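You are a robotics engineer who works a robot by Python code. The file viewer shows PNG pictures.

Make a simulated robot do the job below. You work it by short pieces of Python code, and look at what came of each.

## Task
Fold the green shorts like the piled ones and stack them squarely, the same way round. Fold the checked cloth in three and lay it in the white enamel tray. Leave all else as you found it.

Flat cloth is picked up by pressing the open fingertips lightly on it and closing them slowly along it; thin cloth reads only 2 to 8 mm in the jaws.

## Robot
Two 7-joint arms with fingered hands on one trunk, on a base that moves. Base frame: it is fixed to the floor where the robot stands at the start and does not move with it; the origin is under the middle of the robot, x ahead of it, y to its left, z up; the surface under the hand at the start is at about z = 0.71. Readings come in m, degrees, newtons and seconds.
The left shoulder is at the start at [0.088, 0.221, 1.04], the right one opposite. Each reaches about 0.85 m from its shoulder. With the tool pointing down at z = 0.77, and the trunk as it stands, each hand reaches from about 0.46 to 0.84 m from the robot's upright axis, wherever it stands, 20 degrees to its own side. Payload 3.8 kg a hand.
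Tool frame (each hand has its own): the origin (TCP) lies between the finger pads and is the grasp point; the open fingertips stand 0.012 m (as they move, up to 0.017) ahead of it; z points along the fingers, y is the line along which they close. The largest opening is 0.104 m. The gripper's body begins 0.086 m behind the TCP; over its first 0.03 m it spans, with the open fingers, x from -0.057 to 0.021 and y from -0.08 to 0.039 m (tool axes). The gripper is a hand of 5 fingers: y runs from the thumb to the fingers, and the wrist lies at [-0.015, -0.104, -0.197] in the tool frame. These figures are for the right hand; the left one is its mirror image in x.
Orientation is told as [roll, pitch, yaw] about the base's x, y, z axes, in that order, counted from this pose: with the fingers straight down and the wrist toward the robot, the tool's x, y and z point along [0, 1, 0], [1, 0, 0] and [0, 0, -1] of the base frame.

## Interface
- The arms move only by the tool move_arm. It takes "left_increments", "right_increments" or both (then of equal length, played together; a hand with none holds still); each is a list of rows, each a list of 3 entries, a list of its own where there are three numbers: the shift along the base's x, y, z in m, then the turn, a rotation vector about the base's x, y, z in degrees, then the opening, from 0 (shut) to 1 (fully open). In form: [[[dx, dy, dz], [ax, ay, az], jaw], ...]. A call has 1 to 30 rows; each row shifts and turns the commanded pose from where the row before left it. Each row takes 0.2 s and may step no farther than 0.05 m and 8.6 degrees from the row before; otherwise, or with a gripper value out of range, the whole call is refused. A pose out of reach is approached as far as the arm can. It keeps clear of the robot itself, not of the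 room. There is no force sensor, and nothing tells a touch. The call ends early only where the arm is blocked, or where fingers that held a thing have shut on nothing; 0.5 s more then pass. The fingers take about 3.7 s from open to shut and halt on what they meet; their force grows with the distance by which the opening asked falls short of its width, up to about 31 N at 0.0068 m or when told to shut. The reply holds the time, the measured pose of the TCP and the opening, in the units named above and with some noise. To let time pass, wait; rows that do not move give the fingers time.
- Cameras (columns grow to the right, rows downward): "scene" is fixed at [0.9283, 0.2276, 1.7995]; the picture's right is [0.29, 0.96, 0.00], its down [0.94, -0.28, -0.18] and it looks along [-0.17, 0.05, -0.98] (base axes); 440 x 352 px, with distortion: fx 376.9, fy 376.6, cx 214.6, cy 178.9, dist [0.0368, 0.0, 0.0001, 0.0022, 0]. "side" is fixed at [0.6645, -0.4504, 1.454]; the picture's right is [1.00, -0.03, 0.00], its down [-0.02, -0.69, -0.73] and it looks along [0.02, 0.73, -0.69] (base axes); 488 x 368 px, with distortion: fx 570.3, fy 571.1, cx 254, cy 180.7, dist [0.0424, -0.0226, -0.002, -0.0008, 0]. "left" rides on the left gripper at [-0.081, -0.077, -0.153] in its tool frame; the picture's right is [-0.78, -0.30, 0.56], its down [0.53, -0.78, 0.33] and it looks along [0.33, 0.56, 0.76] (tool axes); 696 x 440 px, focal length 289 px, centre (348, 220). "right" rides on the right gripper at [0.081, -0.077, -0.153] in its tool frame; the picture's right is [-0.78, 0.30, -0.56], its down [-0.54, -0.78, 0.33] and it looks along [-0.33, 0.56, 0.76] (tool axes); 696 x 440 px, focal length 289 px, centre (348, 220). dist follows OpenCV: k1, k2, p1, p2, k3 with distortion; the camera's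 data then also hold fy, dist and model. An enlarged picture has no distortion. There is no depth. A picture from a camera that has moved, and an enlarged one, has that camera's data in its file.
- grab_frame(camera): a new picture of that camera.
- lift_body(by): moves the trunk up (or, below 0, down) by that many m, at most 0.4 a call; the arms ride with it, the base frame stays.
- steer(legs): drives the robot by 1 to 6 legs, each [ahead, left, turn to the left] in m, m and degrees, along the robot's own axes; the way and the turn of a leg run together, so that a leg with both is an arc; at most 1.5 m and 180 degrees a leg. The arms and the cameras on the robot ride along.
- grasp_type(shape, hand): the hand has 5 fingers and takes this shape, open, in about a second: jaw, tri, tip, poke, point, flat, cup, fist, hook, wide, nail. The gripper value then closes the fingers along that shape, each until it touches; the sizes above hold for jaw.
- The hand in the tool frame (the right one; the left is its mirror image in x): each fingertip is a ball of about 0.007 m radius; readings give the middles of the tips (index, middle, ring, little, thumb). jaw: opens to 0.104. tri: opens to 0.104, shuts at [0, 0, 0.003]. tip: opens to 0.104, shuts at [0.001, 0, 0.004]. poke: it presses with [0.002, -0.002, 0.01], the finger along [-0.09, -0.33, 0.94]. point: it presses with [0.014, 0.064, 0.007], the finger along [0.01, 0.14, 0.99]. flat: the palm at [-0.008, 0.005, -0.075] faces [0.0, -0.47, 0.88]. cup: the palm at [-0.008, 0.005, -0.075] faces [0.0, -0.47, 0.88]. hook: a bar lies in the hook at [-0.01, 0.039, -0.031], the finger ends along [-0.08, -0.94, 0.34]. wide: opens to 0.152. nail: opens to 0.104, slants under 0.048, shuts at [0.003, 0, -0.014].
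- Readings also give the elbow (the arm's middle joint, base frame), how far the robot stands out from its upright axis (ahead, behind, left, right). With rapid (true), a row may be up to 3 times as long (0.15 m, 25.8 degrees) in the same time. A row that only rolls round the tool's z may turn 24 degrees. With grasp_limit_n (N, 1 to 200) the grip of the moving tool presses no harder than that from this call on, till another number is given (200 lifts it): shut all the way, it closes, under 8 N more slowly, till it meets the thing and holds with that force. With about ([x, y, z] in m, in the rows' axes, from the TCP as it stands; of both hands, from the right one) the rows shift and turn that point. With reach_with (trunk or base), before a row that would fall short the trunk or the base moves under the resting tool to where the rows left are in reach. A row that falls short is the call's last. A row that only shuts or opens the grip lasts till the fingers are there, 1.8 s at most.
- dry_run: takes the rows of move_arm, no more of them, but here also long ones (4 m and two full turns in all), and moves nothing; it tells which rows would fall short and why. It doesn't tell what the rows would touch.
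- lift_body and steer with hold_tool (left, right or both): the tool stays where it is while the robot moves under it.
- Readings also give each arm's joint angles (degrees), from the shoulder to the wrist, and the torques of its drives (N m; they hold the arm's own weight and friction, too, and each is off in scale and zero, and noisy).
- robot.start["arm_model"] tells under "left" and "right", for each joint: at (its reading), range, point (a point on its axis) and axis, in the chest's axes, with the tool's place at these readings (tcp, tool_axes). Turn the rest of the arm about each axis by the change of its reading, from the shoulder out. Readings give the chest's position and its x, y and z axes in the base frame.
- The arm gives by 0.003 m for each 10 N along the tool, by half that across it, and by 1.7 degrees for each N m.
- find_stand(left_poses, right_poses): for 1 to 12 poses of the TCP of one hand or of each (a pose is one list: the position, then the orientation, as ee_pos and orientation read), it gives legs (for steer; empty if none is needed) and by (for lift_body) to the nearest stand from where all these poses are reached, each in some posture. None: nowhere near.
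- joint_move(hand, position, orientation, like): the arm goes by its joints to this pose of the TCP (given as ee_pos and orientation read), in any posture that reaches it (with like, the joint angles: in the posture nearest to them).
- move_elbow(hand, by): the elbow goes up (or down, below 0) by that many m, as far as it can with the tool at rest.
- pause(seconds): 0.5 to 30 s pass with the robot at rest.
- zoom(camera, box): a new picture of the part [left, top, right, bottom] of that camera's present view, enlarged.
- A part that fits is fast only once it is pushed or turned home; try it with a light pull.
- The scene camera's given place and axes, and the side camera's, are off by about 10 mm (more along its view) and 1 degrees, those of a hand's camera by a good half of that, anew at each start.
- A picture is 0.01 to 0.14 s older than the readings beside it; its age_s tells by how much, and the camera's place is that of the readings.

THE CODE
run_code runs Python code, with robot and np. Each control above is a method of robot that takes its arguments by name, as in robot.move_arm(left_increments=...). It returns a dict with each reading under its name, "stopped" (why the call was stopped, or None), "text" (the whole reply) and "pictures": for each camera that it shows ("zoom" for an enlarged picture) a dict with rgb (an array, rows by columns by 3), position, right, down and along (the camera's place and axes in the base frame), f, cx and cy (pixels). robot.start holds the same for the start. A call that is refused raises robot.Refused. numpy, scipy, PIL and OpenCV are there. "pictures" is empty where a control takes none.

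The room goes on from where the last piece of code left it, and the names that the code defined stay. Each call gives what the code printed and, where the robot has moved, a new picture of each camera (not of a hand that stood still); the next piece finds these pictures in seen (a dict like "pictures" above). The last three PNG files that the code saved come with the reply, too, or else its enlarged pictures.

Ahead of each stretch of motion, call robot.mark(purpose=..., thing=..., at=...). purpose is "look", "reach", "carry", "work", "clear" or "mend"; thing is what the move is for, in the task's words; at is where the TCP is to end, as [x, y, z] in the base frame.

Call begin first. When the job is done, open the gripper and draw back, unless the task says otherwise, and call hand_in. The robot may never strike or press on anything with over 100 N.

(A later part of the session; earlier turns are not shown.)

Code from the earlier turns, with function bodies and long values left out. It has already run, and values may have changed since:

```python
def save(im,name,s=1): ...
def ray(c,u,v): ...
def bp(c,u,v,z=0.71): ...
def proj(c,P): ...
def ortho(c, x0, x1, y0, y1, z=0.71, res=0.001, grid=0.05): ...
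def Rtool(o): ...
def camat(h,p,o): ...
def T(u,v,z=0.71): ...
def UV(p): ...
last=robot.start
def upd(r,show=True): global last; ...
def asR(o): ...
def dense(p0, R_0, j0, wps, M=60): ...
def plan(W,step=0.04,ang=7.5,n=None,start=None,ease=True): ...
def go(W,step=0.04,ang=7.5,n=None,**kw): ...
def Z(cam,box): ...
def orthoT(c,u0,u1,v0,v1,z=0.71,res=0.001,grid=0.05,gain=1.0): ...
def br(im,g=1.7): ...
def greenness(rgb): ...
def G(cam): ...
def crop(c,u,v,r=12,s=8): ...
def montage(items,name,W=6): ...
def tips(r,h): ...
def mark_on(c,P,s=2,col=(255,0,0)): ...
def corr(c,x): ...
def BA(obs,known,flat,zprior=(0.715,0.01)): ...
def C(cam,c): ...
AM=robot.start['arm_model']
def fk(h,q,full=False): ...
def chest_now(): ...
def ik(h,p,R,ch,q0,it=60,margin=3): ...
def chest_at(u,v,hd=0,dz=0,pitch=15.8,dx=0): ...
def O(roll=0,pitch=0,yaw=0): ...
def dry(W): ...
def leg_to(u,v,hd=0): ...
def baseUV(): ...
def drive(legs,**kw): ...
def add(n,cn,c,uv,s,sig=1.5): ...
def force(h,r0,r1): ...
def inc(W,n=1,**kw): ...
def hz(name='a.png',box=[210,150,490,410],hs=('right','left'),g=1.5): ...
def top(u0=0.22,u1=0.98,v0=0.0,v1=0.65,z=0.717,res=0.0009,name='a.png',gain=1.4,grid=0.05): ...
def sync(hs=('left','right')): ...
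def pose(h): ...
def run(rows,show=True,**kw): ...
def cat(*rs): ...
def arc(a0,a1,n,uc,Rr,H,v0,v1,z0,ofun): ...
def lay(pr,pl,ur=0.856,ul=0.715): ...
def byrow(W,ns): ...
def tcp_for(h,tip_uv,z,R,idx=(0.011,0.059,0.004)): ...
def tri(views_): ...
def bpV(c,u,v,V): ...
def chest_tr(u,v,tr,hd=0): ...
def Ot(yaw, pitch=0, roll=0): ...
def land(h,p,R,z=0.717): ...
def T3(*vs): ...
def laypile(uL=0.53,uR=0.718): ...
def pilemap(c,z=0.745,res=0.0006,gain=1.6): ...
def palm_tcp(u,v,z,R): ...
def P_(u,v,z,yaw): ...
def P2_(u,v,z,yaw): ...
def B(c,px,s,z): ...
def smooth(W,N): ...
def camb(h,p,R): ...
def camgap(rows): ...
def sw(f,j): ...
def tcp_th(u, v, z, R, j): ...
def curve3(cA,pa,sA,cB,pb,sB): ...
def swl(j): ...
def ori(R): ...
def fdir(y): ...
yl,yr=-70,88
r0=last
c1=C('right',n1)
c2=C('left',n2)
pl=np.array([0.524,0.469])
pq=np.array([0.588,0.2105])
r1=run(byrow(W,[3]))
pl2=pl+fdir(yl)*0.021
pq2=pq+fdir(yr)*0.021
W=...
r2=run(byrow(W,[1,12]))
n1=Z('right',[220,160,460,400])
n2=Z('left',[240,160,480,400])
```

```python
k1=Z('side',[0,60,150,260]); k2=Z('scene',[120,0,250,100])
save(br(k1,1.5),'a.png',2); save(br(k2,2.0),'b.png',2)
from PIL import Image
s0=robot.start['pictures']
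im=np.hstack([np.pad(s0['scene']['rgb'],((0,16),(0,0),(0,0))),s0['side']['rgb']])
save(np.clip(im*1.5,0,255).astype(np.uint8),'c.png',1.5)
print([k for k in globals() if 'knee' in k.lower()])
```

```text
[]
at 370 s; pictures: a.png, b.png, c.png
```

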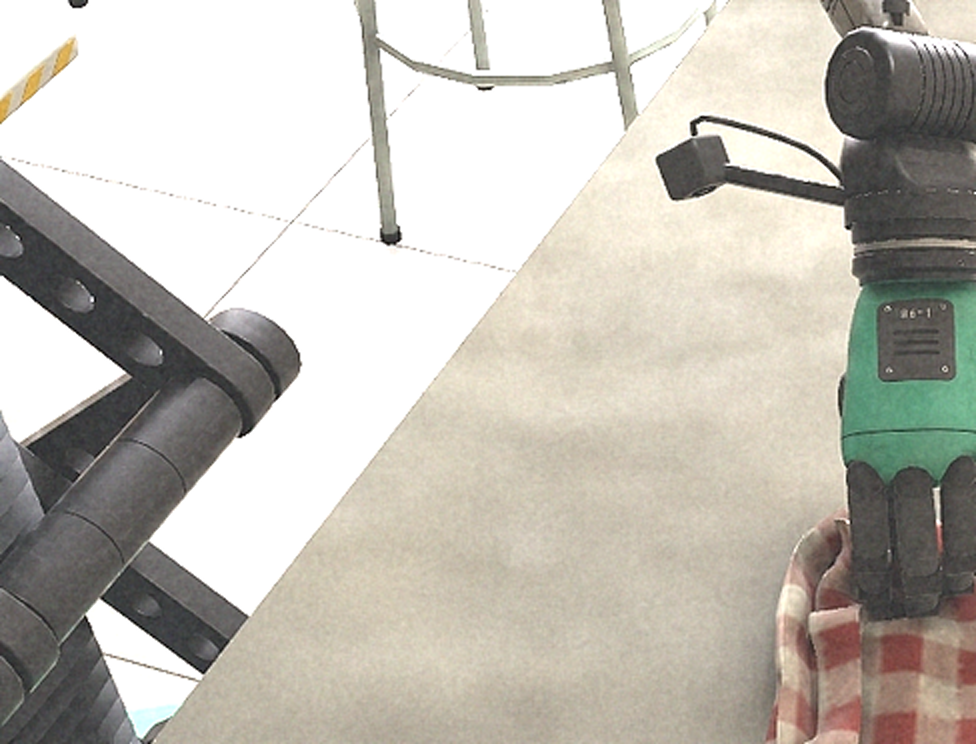

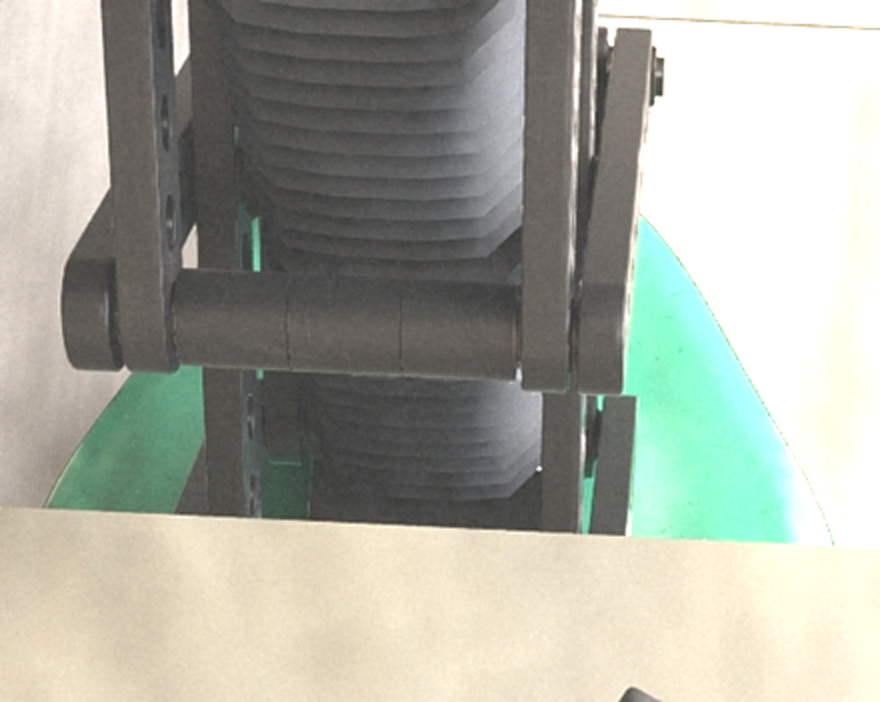

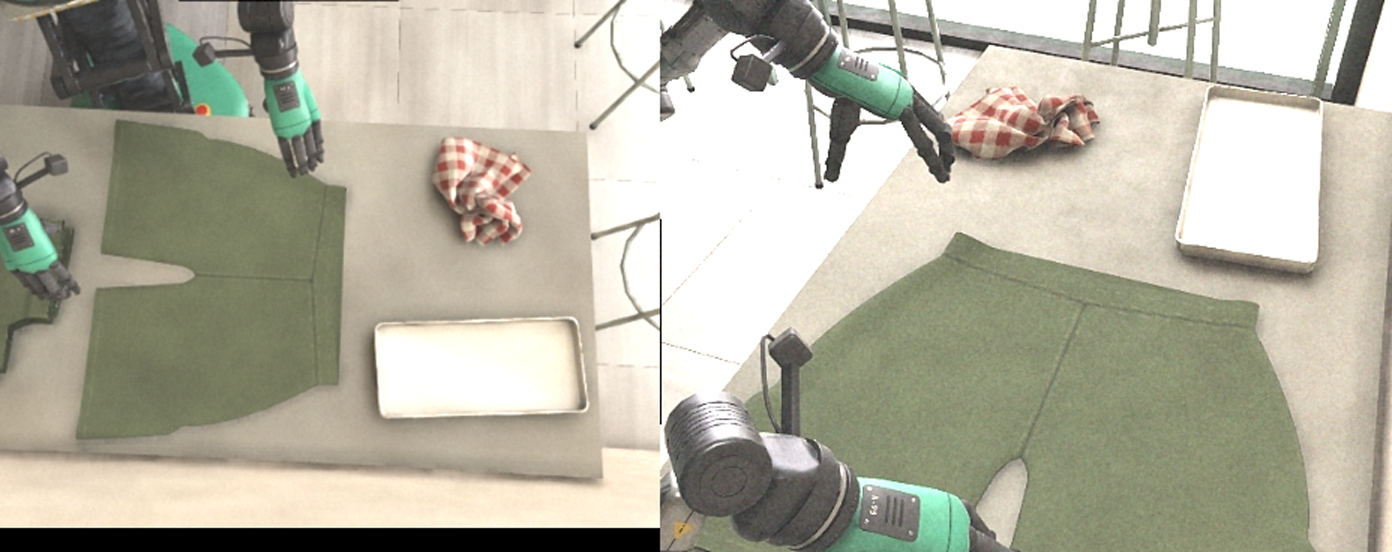

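```python
ck1=C('side',k1); ck2=C('scene',k2)
p,e=T3((ck1,(262,345),2),(ck2,(605,335),2)); print('bar left end centre',p.round(3),np.round(e,1).tolist(), 'base',baseUV())
print('front now',[B(ck2,q,2,p[2]) for q in[(90,370),(600,393)]])
cs0=C('scene',s0['scene'])
for z in(p[2]-0.04,p[2]-0.07):
    print(z,[np.round(bp(cs0,a/1.5,b/1.5,z),3) for a,b in[(62,98),(172,80)]])
```

```text
bar left end centre [0.167 0.494 0.727] [[-2.5, -1.0], [0.6, 3.0]] base [0.0256 0.3771 0.2   ]
front now [array([0.1941, 0.2595, 0.727 ]), array([0.1935, 0.4928, 0.727 ])]
0.6869887547886556 [array([ 0.195, -0.114,  0.687]), array([0.225, 0.118, 0.687])]
0.6569887547886557 [array([ 0.176, -0.123,  0.657]), array([0.206, 0.115, 0.657])]
at 370 s; pictures: none, as the robot has not moved
```

```python
ql=np.array(last['left_joint angles']); qr=np.array(last['right_joint angles'])
for tr in(-0.03,-0.06,-0.09):
  for yl_,yr_ in[(-78,80),(-70,72)]:
    ch=chest_tr(0.005,0.84,tr)
    a=ik('left',T(0.732,0.965,0.72),Ot(yl_,-4),ch,ql); b=ik('right',T(0.752,0.695,0.725),Ot(yr_,-4),ch,qr)
    print(tr,yl_,yr_,round(a[1],3),a[0].round(),UV(a[2]).round(2),'|',round(b[1],3),b[0].round(),UV(b[2]).round(2))
for u in(0.66,0.69,0.72):
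    W={'left':[(T(0.532,0.45,0.77),Ot(-70,-6),0),(T(u-0.009,0.49,0.94),Ot(-76,-4),0)],'right':[(T(0.591,0.231,0.775),Ot(88,-6),0),(T(u+0.009,0.264,0.945),Ot(78,-4),0)]}
    print(u,robot.dry_run(**plan(W,step=0.03))['text'][:200].split('fingertips')[0])
```

```text
-0.03 -78 80 0.002 [ 98.   7. -67.  11. 108. -75. -83.] [0.39 1.07 0.96] | 0.029 [ 99.   5. -30.   5.  71. -80. -88.] [0.39 0.58 0.93]
-0.03 -70 72 0.0 [ 93.  19. -68.  35. 104. -67. -65.] [0.38 1.13 0.94] | 0.013 [ 98.   5. -30.   5.  70. -75. -82.] [0.39 0.58 0.93]
-0.06 -78 80 0.0 [ 99.  21. -66.  38. 105. -74. -68.] [0.4  1.14 0.91] | 0.008 [ 99.   9. -29.  19.  70. -85. -80.] [0.41 0.61 0.96]
-0.06 -70 72 0.0 [ 97.  26. -67.  49. 102. -68. -56.] [0.39 1.16 0.9 ] | 0.0 [ 93.  12. -27.  31.  68. -82. -69.] [0.4  0.57 0.89]
-0.09 -78 80 0.0 [102.  26. -65.  50. 104. -76. -61.] [0.4  1.17 0.88] | 0.0 [ 99.  12. -27.  32.  70. -90. -72.] [0.42 0.57 0.87]
-0.09 -70 72 0.0 [101.  31. -65.  58. 101. -70. -50.] [0.4  1.19 0.87] | 0.0 [ 93.  15. -26.  45.  68. -87. -60.] [0.41 0.56 0.84]
0.66 every row is in reach
left 
0.69 every row is in reach
left 
0.72 right hand would fall short: row 11, 12 (row 11: the arm is stretched; short by 0.014 m and 0.0 degrees; the last pose is in reach with the trunk moved by -0.05 m; with reach_with the robot looks for
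at 370 s; pictures: scene, side
```

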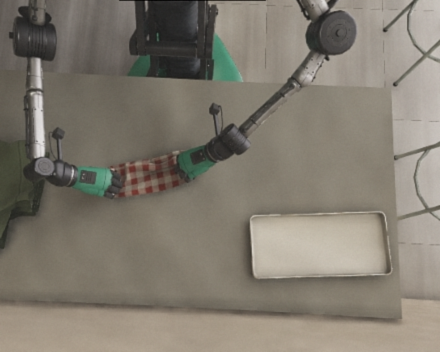

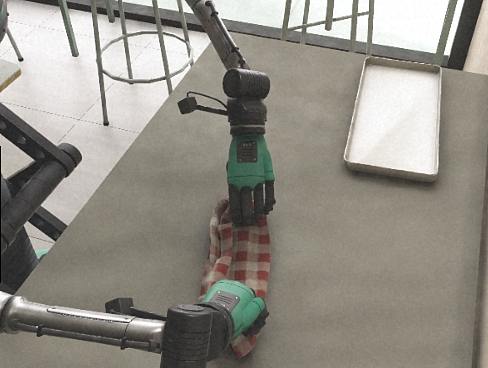

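```python
import inspect
zz=top(0.3,0.95,0.1,1.1,z=0.72,res=0.0011,name='a.png')
save(br(G('side'),1.3),'b.png',2)
save(br(G('left'),1.3),'c.png',1)
```

```text
at 370 s; pictures: a.png, b.png, c.png
```

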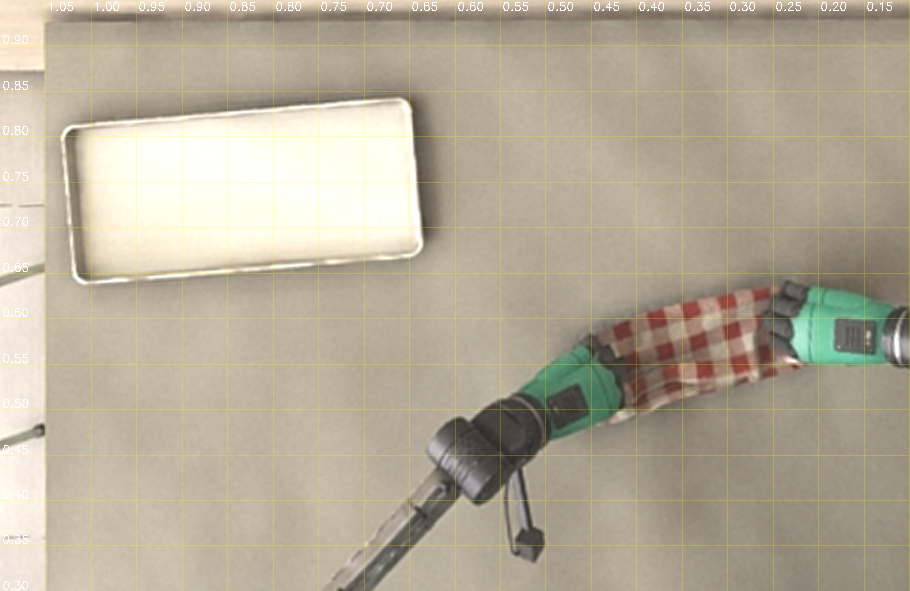

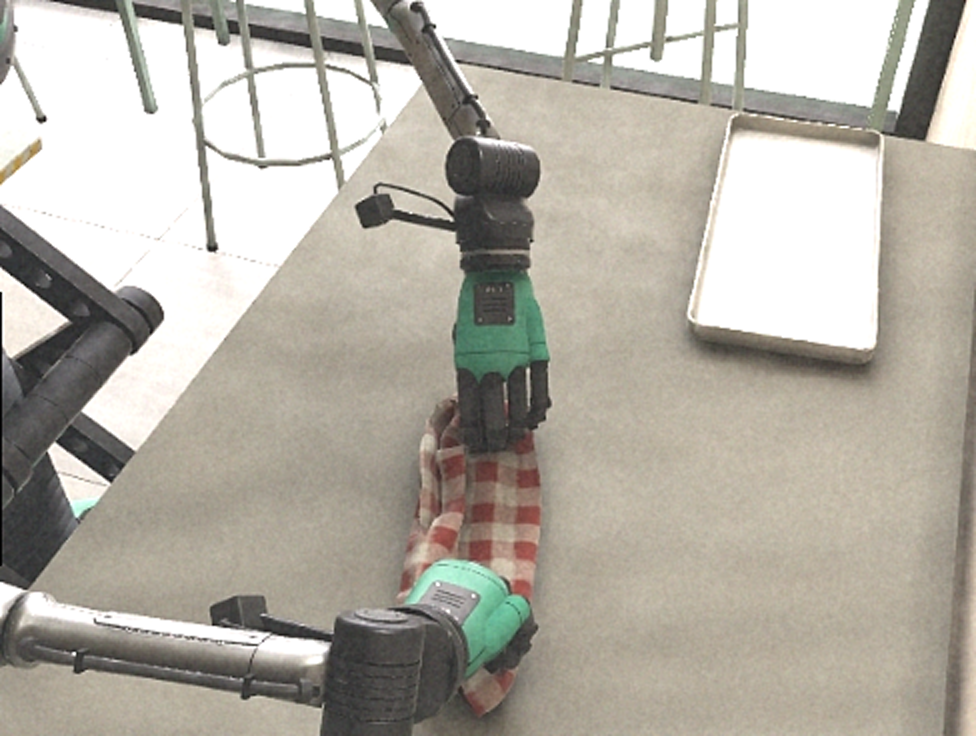

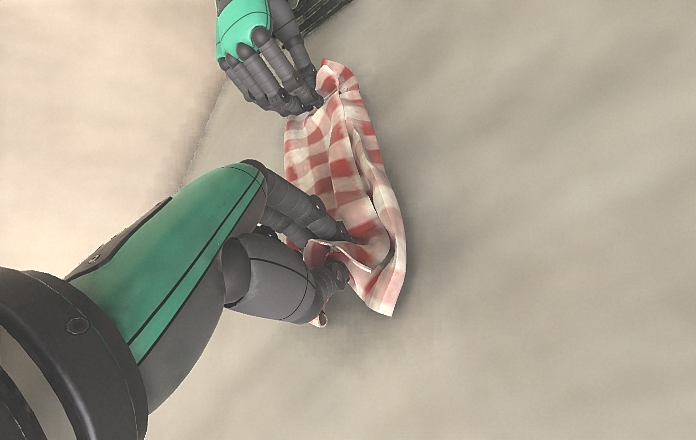

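```python
robot.mark(purpose='carry',thing='checked cloth',at=T(0.535,0.451,0.78).tolist())
W={'left':[(T(0.535,0.451,0.78),Ot(-71,-7),0)],'right':[(T(0.590,0.231,0.784),Ot(87,-7),0)]}
rows=smooth(W,6); print(robot.dry_run(**rows)['text'][:200])
r=run(rows)
save(br(G('side'),1.3),'b.png',2)
save(br(G('left'),1.3),'c.png',1)
save(br(G('right'),1.3),'d.png',1)
```

```text
every row is in reach
left fingertips at the last pose, as now bent (base frame): [[0.653, 0.222, 0.777], [0.671, 0.22, 0.778], [0.687, 0.227, 0.781], [0.703, 0.226, 0.793], [0.663, 0.233, 0.781]]
rig
t 371.7 stopped None base [0.1578, 0.3434, -20.6] chest [0.1736, 0.3363, 1.1384] [-0.212, 0.245]
  left [0.6597, 0.2326, 0.7809] UV [0.5341 0.4517 0.7809] [0.1, -7.2, -91.8] 0.0022 [68.1, 48.8, -78.2, 96.8, 92.9, -41.6, -35.8]
  right [0.6352, 0.0052, 0.7817] UV [0.592  0.2304 0.7817] [-0.1, -7.1, 66.5] 0.0065 [48.9, 23.7, -25.4, 67.9, 76.4, -85.9, -73.4]
at 372 s; pictures: scene, right, left, side, b.png, c.png, d.png
```

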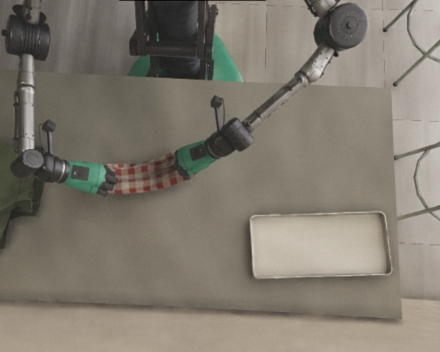

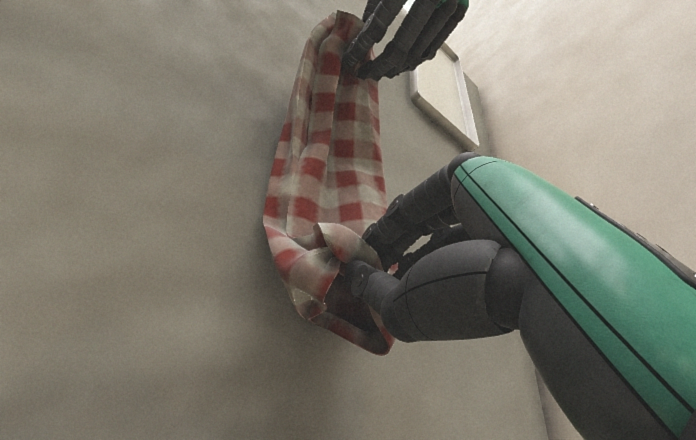

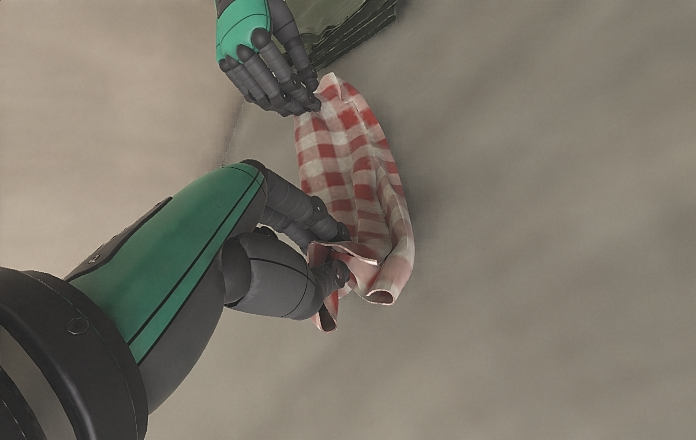

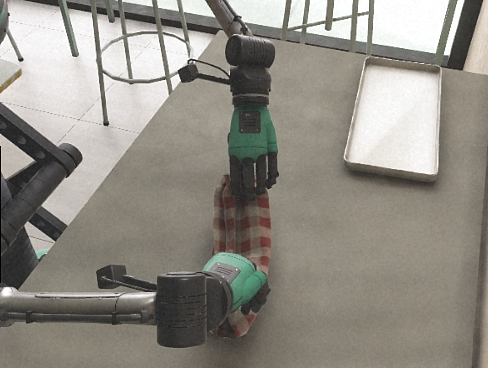

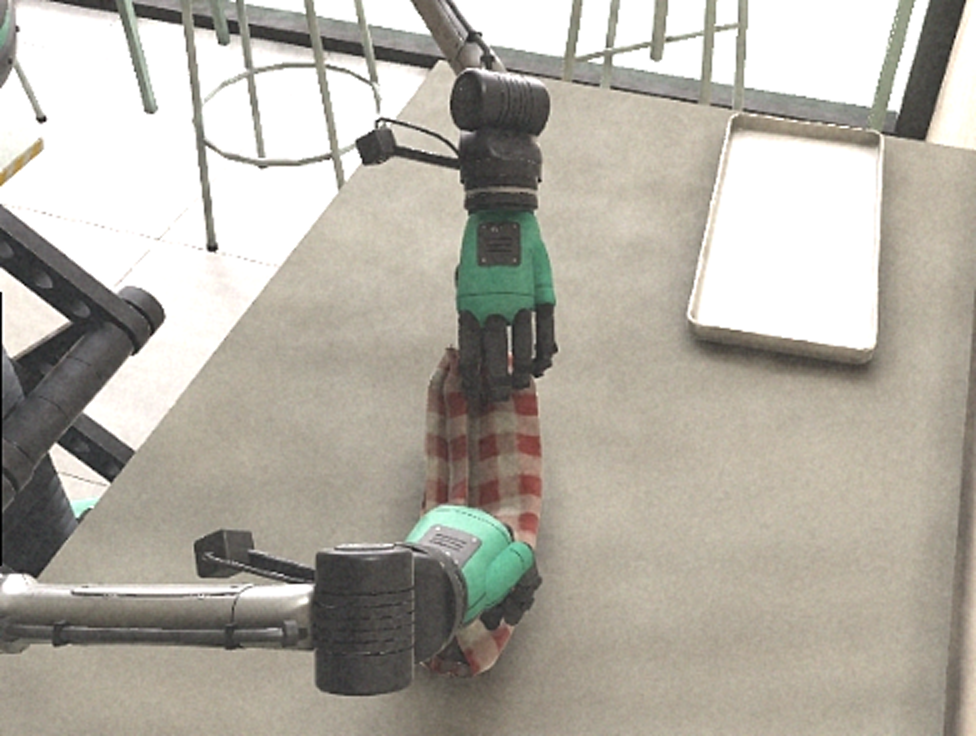

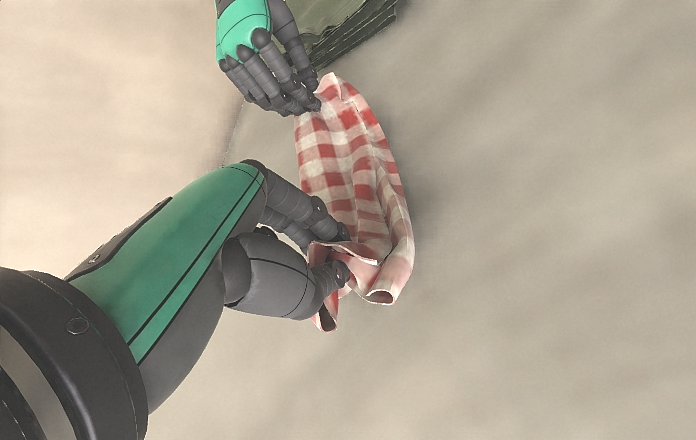

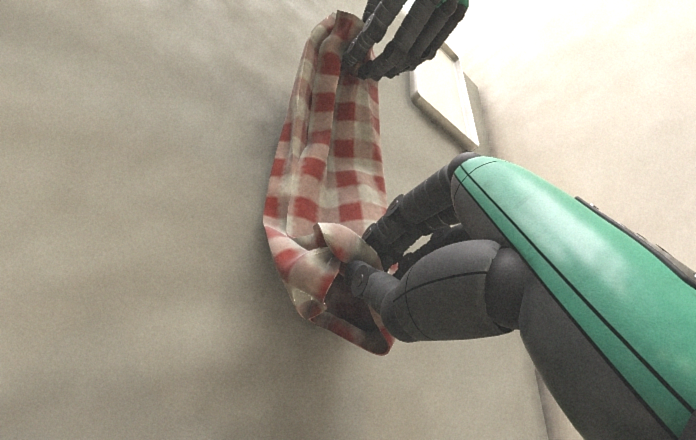

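```python
save(br(Z('right',[230,180,450,380]),1.6),'b.png',1)
save(br(Z('left',[270,200,450,350]),1.1),'c.png',1)
save(br(Z('side',[180,160,300,360]),1.4),'d.png',1)
```

```text
at 372 s; pictures: b.png, c.png, d.png
```

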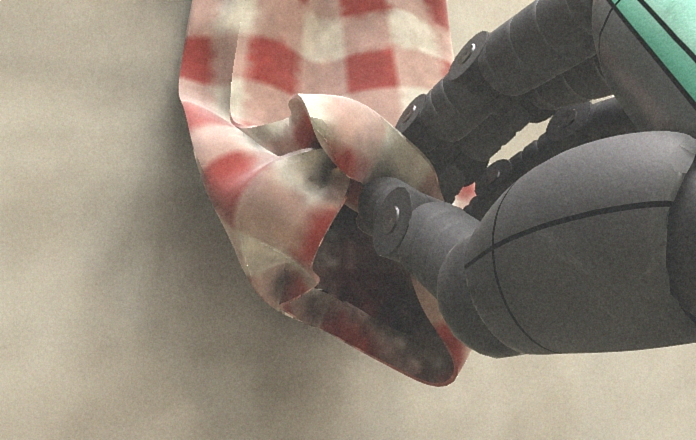

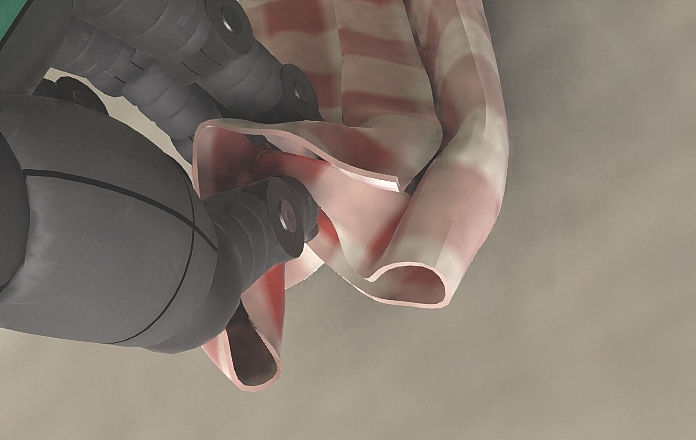

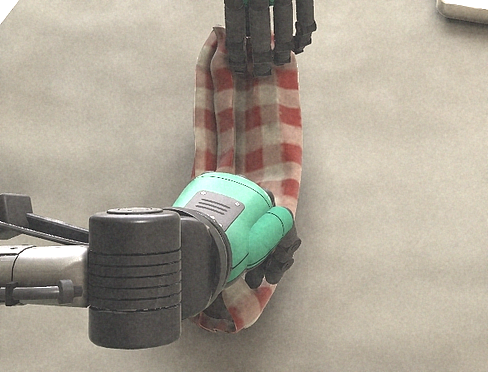

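```python
robot.mark(purpose='carry',thing='checked cloth',at=T(0.732,0.943,0.76).tolist())
W={'left':[(T(0.60,0.47,0.875),Ot(-73,-6),0),(T(0.68,0.49,0.955),Ot(-76,-4),0)],'right':[(T(0.64,0.247,0.88),Ot(83,-6),0),(T(0.699,0.264,0.96),Ot(78,-4),0)]}
rows=smooth(W,13); print(robot.dry_run(**rows)['text'][:300]); print(camgap(rows))
print([np.round(np.linalg.norm(x[0]),3) for x in rows['left_increments']])
print(leg_to(0.005,0.84,0))
```

```text
every row is in reach
left fingertips at the last pose, as now bent (base frame): [[0.801, 0.208, 0.952], [0.82, 0.203, 0.951], [0.836, 0.21, 0.955], [0.852, 0.208, 0.968], [0.811, 0.217, 0.955]]
right fingertips at the last pose, as now bent (base frame): [[0.755, 0.01, 0.955], [0.762, -0.001, 0.95
[0.402 0.402 0.4   0.399 0.397 0.395 0.392 0.388 0.385 0.383 0.381 0.38  0.379]
[np.float64(0.003), np.float64(0.009), np.float64(0.016), np.float64(0.021), np.float64(0.026), np.float64(0.027), np.float64(0.028), np.float64(0.027), np.float64(0.026), np.float64(0.021), np.float64(0.016), np.float64(0.009), np.float64(0.003)]
[-0.01976374853320224, 0.4629804184831207, -0.1999999999999993]
at 372 s; pictures: scene, side
```

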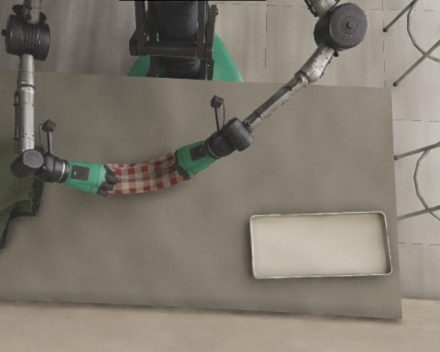

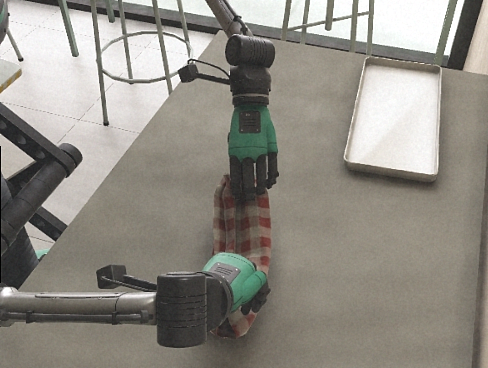

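```python
r=run(rows); print(r['stands out'], UV(r['left_elbow']), UV(r['right_elbow']))
```

```text
t 375.2 stopped None base [0.1578, 0.3434, -20.6] chest [0.1736, 0.3363, 1.1385] [-0.212, 0.245]
  left [0.8096, 0.2173, 0.9554] UV [0.6797 0.4906 0.9554] [0.2, -3.9, -96.7] 0.0022 [90.4, 27.3, -68.4, 52.4, 106.0, -74.4, -55.5]
  right [0.7486, -0.0026, 0.9574] UV [0.7007 0.2634 0.9574] [0.1, -4.0, 57.2] 0.0065 [84.4, 9.9, -28.6, 34.5, 69.6, -89.5, -65.4]
[0.74, 0.35, 0.4, 0.35] [0.3532 0.7064 1.103 ] [0.3687 0.1188 1.085 ]
at 375 s; pictures: scene, right, left, side
```

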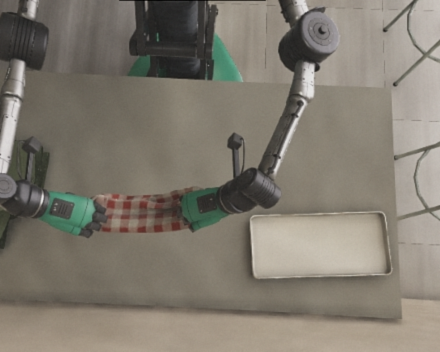

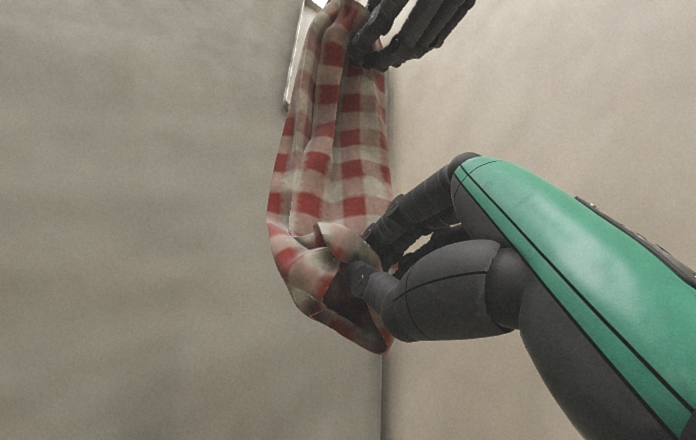

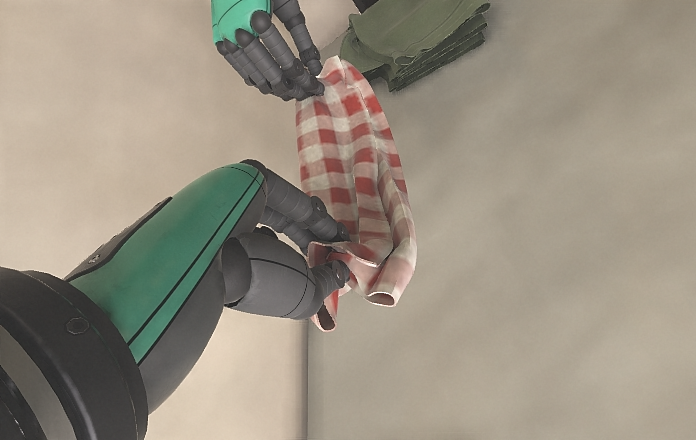

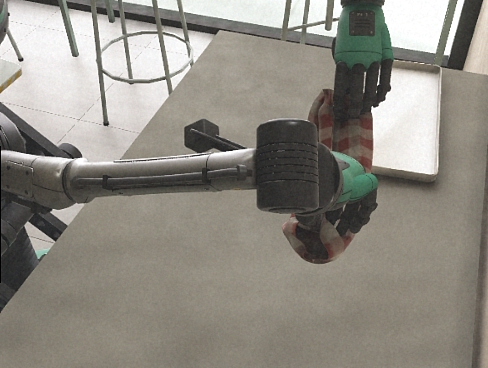

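```python
r=drive([leg_to(0.005,0.835,0)]); sync(); print(r['stands out'], UV(r['left_elbow']), UV(r['right_elbow']))
```

```text
t 378.3 stopped None base [0.3008, 0.7668, -20.9] chest [0.3168, 0.7622, 1.1387] [-0.212, 0.245]
  left [0.9523, 0.6406, 0.9547] UV [0.6628 0.937  0.9547] [0.2, -3.9, -96.9] 0.0022 [90.4, 27.3, -68.4, 52.5, 106.0, -74.3, -55.5]
  right [0.8904, 0.4212, 0.957] UV [0.6828 0.7099 0.957 ] [0.1, -4.1, 57.0] 0.0065 [84.3, 9.9, -28.5, 34.8, 69.6, -89.5, -65.2]
baseUV [ 0.0089  0.8236 -0.1   ]
[0.74, 0.34, 0.4, 0.34] [0.3369 1.155  1.102 ] [0.3498 0.5662 1.084 ]
at 378 s; pictures: scene, right, left, side
```

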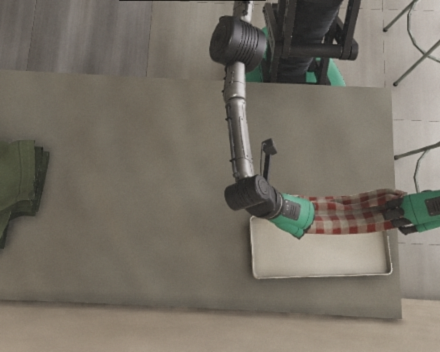

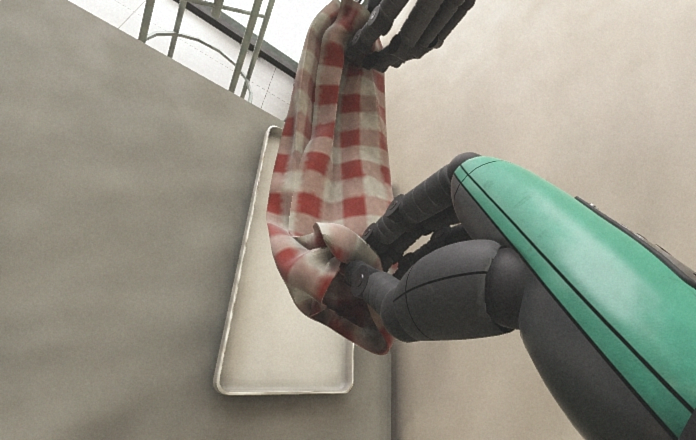

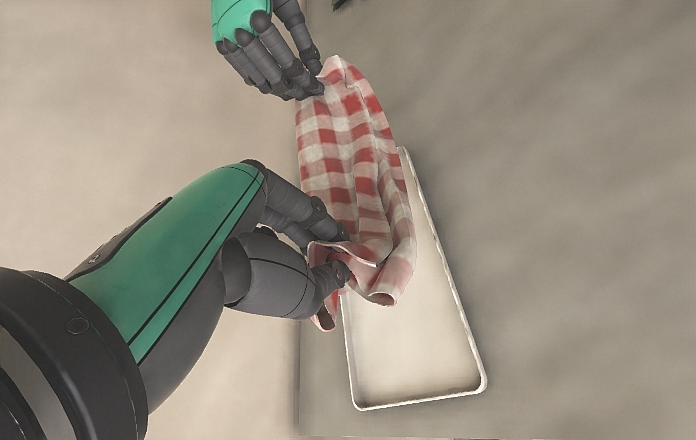

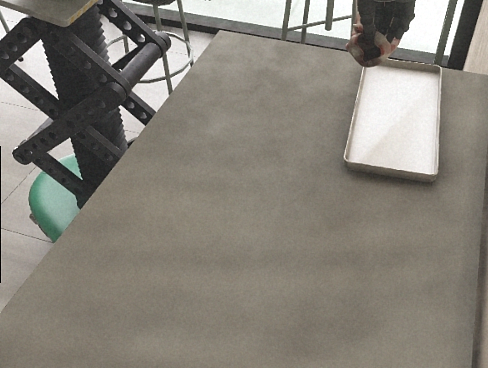

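```python
save(br(Z('side',[0,0,240,240]),1.5),'a.png',1)
save(br(Z('scene',[220,0,420,160]),1.6),'b.png',2)
print(last['text'])
```

```text
time: 378.3
left_ee_pos: [0.9523, 0.6406, 0.9547]
left_orientation: [0.2, -3.9, -96.9]
left_gripper_width: 0.0022
left_shape: jaw
left_fingertips: [[-0.0069, 0.0101, 0.0042], [0.0117, 0.0124, 0.0048], [0.0265, 0.0038, -0.0003], [0.0434, 0.005, -0.0115], [0.0021, -0.0008, -0.0002]]
left_joint angles: [90.4, 27.3, -68.4, 52.5, 106.0, -74.3, -55.5]
left_joint torques: [19.3, 0.18, 6.88, 2.03, 0.64, 0.38, 0.0]
left_elbow: [0.7251, 0.9601, 1.102]
right_ee_pos: [0.8904, 0.4212, 0.957]
right_orientation: [0.1, -4.1, 57.0]
right_gripper_width: 0.0065
right_shape: jaw
right_fingertips: [[0.001, 0.0139, 0.0037], [-0.01, 0.008, 0.0012], [-0.0273, 0.0068, 0.0001], [-0.0425, 0.0064, -0.0118], [0.002, 0.0002, -0.0011]]
right_joint angles: [84.3, 9.9, -28.5, 34.8, 69.6, -89.5, -65.2]
right_joint torques: [19.51, 0.79, 4.06, 5.97, 0.87, 0.31, 0.0]
right_elbow: [0.5281, 0.4051, 1.084]
trunk travel left (down, up): [-0.212, 0.245]
robot x, y, heading: [0.3008, 0.7668, -20.9]
stands out: [0.74, 0.34, 0.4, 0.34]
chest position: [0.3168, 0.7622, 1.1387]
chest axes: [[0.9213, -0.3555, -0.1577], [0.3602, 0.9329, 0.0008], [0.1468, -0.0575, 0.9875]]
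at 378 s; pictures: a.png, b.png
```

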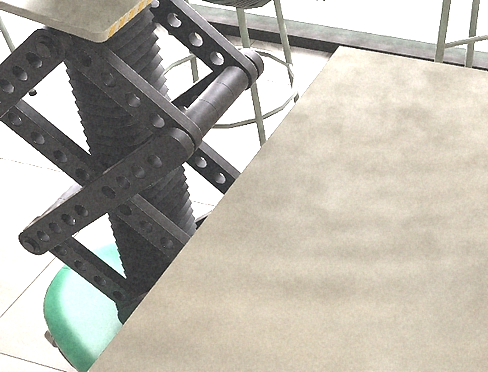

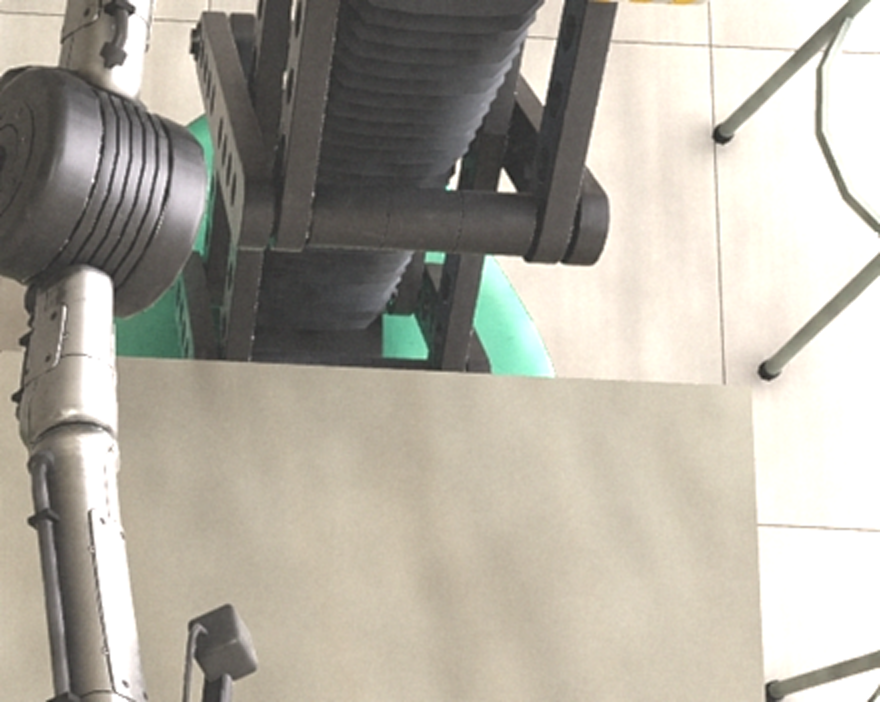

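```python
import cv2
tray=[(0.672,0.635),(0.641,1.01),(0.81,1.025),(0.842,0.648)]
for cam,box,nm in(('left',[310,120,530,430],'a.png'),('right',[190,100,400,420],'b.png')):
    c=C(cam,G(cam)); im=cv2.resize(np.ascontiguousarray(br(c,1.2) if not isinstance(br(c,1.2),dict) else br(c,1.2)['rgb']),None,fx=2,fy=2,interpolation=cv2.INTER_CUBIC)
    uv=proj(c,[T(u,v,0.738) for u,v in tray])
    cv2.polylines(im,[np.round((uv+.5)*2-.5).astype(np.int32)],True,(0,0,255),1)
    save(im,nm)
for tr in(-0.05,-0.06,-0.07,-0.08,-0.09,-0.10):
    ch=chest_tr(0.009,0.824,tr)
    out=[]
    for h,p,R in(('left',T(0.732,0.943,0.72),Ot(-76,-4)),('left',T(0.728,0.965,0.72),Ot(-76,-4)),('right',T(0.750,0.717,0.724),Ot(78,-4)),('right',T(0.750,0.695,0.724),Ot(78,-4)),('right',T(0.750,0.717,0.79),Ot(78,-4))):
        q,e,el=ik(h,p,R,ch,last[h+'_joint angles'],it=150); out.append((round(e,4),int(q[3]),int(q[5]),round(el[2],2)))
    print(tr,out)
print(AM['right']['range'])
```

```text
-0.05 [(np.float64(0.0004), 39, -71, np.float64(0.92)), (np.float64(0.0003), 41, -72, np.float64(0.92)), (np.float64(0.0015), 10, -79, np.float64(0.95)), (np.float64(0.0019), 10, -80, np.float64(0.95)), (np.float64(0.0002), 18, -85, np.float64(0.96))]
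-0.06 [(np.float64(0.0004), 44, -71, np.float64(0.91)), (np.float64(0.0003), 46, -72, np.float64(0.9)), (np.float64(0.0002), 24, -82, np.float64(0.91)), (np.float64(0.0002), 23, -84, np.float64(0.91)), (np.float64(0.0005), 27, -88, np.float64(0.93))]
-0.07 [(np.float64(0.0), 47, -72, np.float64(0.9)), (np.float64(0.0), 49, -73, np.float64(0.9)), (np.float64(0.0001), 31, -85, np.float64(0.88)), (np.float64(0.0001), 31, -86, np.float64(0.89)), (np.float64(0.0), 32, -89, np.float64(0.91))]
-0.08 [(np.float64(0.0), 51, -72, np.float64(0.89)), (np.float64(0.0), 52, -73, np.float64(0.89)), (np.float64(0.0001), 37, -86, np.float64(0.87)), (np.float64(0.0001), 36, -87, np.float64(0.87)), (np.float64(0.0), 36, -91, np.float64(0.9))]
-0.09 [(np.float64(0.0), 53, -73, np.float64(0.88)), (np.float64(0.0), 55, -74, np.float64(0.88)), (np.float64(0.0002), 41, -88, np.float64(0.85)), (np.float64(0.0002), 40, -89, np.float64(0.85)), (np.float64(0.0), 39, -93, np.float64(0.88))]
-0.1 [(np.float64(0.0001), 56, -74, np.float64(0.87)), (np.float64(0.0001), 58, -75, np.float64(0.87)), (np.float64(0.0002), 44, -89, np.float64(0.84)), (np.float64(0.0002), 44, -91, np.float64(0.84)), (np.float64(0.0001), 42, -94, np.float64(0.87))]
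[[-66.0, 170.0], [-23.0, 147.0], [-147.0, 147.0], [2.0, 144.0], [-164.0, 164.0], [-115.0, 115.0], [-172.0, 172.0]]
at 378 s; pictures: a.png, b.png
```

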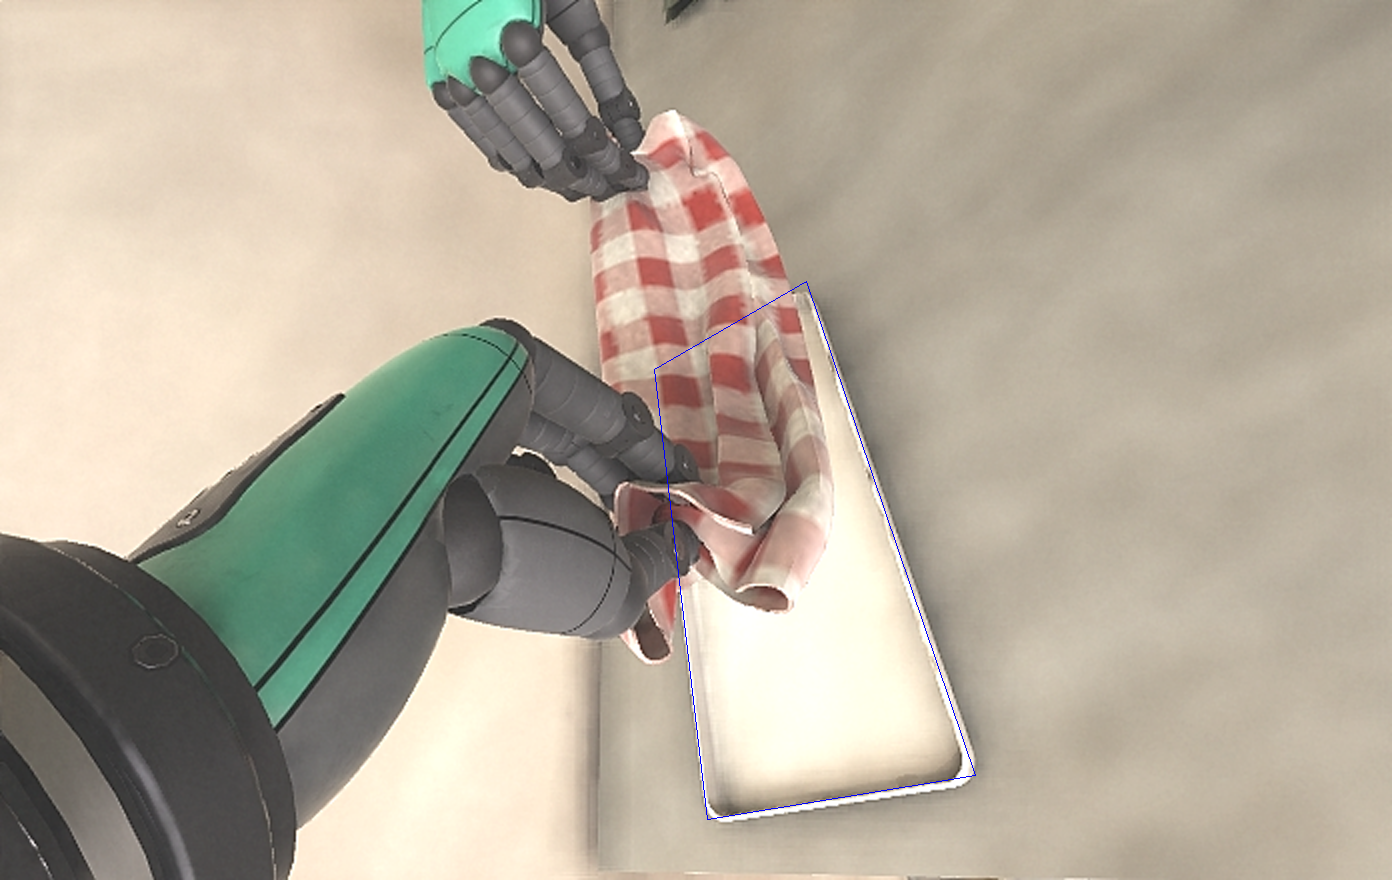

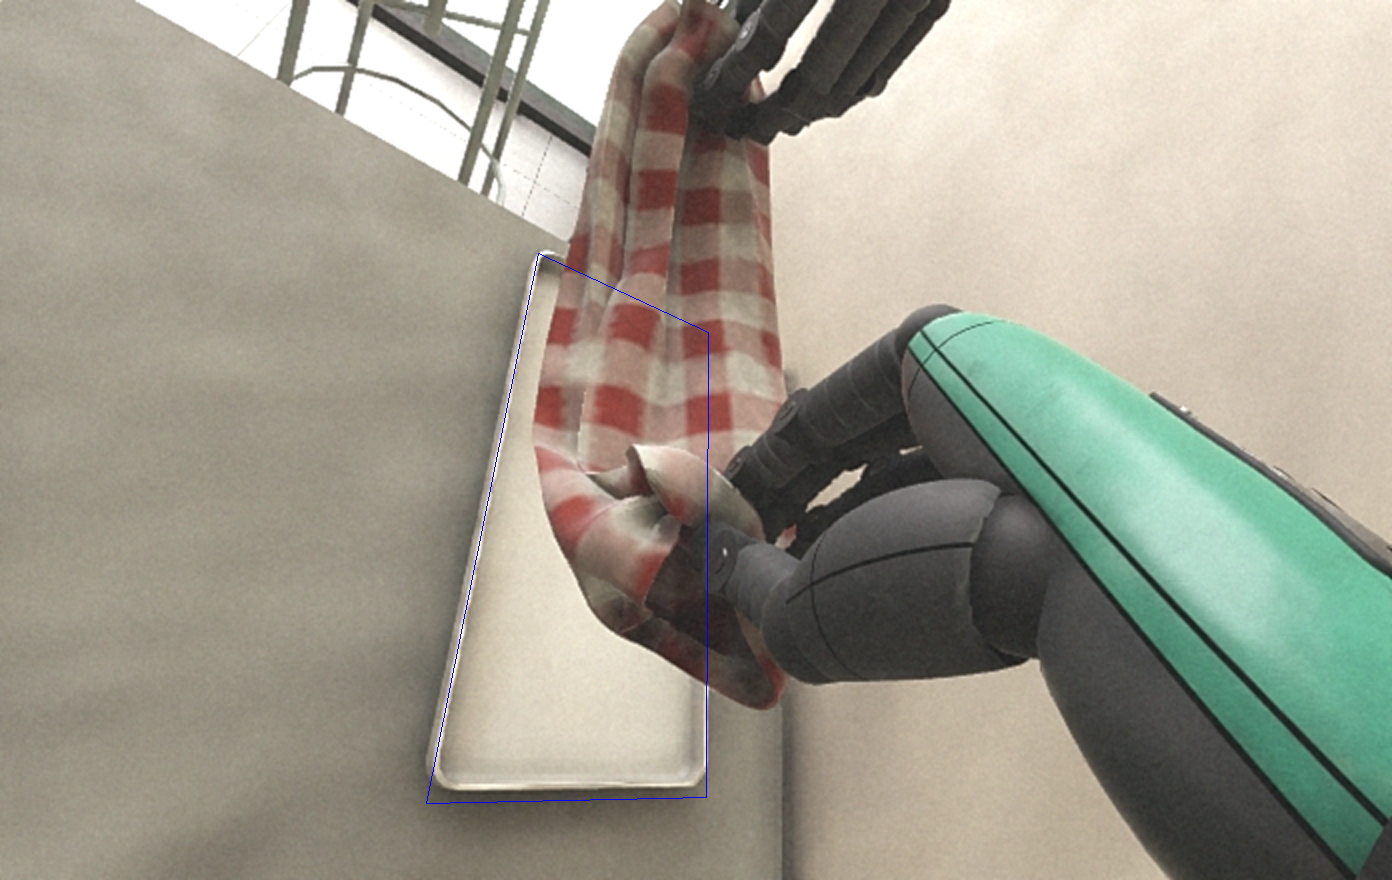

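```python
r=robot.lift_body(by=-0.15); upd(r); sync(); print(r['text'][:200]); print(r['stands out'], UV(r['left_elbow']), UV(r['right_elbow']))
save(br(Z('side',[0,0,240,240]),1.5),'a.png',1)
save(br(G('left'),1.2),'c.png',1)
save(br(G('right'),1.3),'d.png',1)
```

```text
t 380.8 stopped None base [0.3006, 0.7667, -20.9] chest [0.3792, 0.7387, 0.9675] [-0.062, 0.395]
  left [0.951, 0.6416, 0.8087] UV [0.6612 0.9375 0.8087] [0.4, -3.8, -97.1] 0.0022 [84.3, 27.2, -32.8, 78.3, 80.1, -91.5, -41.0]
  right [0.8892, 0.4218, 0.8108] UV [0.6815 0.7101 0.8108] [-0.1, -4.1, 56.9] 0.0065 [83.3, 13.0, -16.4, 68.9, 63.2, -102.0, -49.9]
time: 380.8
left_ee_pos: [0.951, 0.6416, 0.8087]
left_orientation: [0.4, -3.8, -97.1]
left_gripper_width: 0.0022
left_shape: jaw
left_fingertips: [[-0.0069, 0.0101, 0.0042], [0.0117, 0.0124, 0.0048], 
[0.74, 0.34, 0.42, 0.34] [0.3772 1.1637 0.8448] [0.3912 0.5445 0.834 ]
at 381 s; pictures: scene, right, left, side, a.png, c.png, d.png
```

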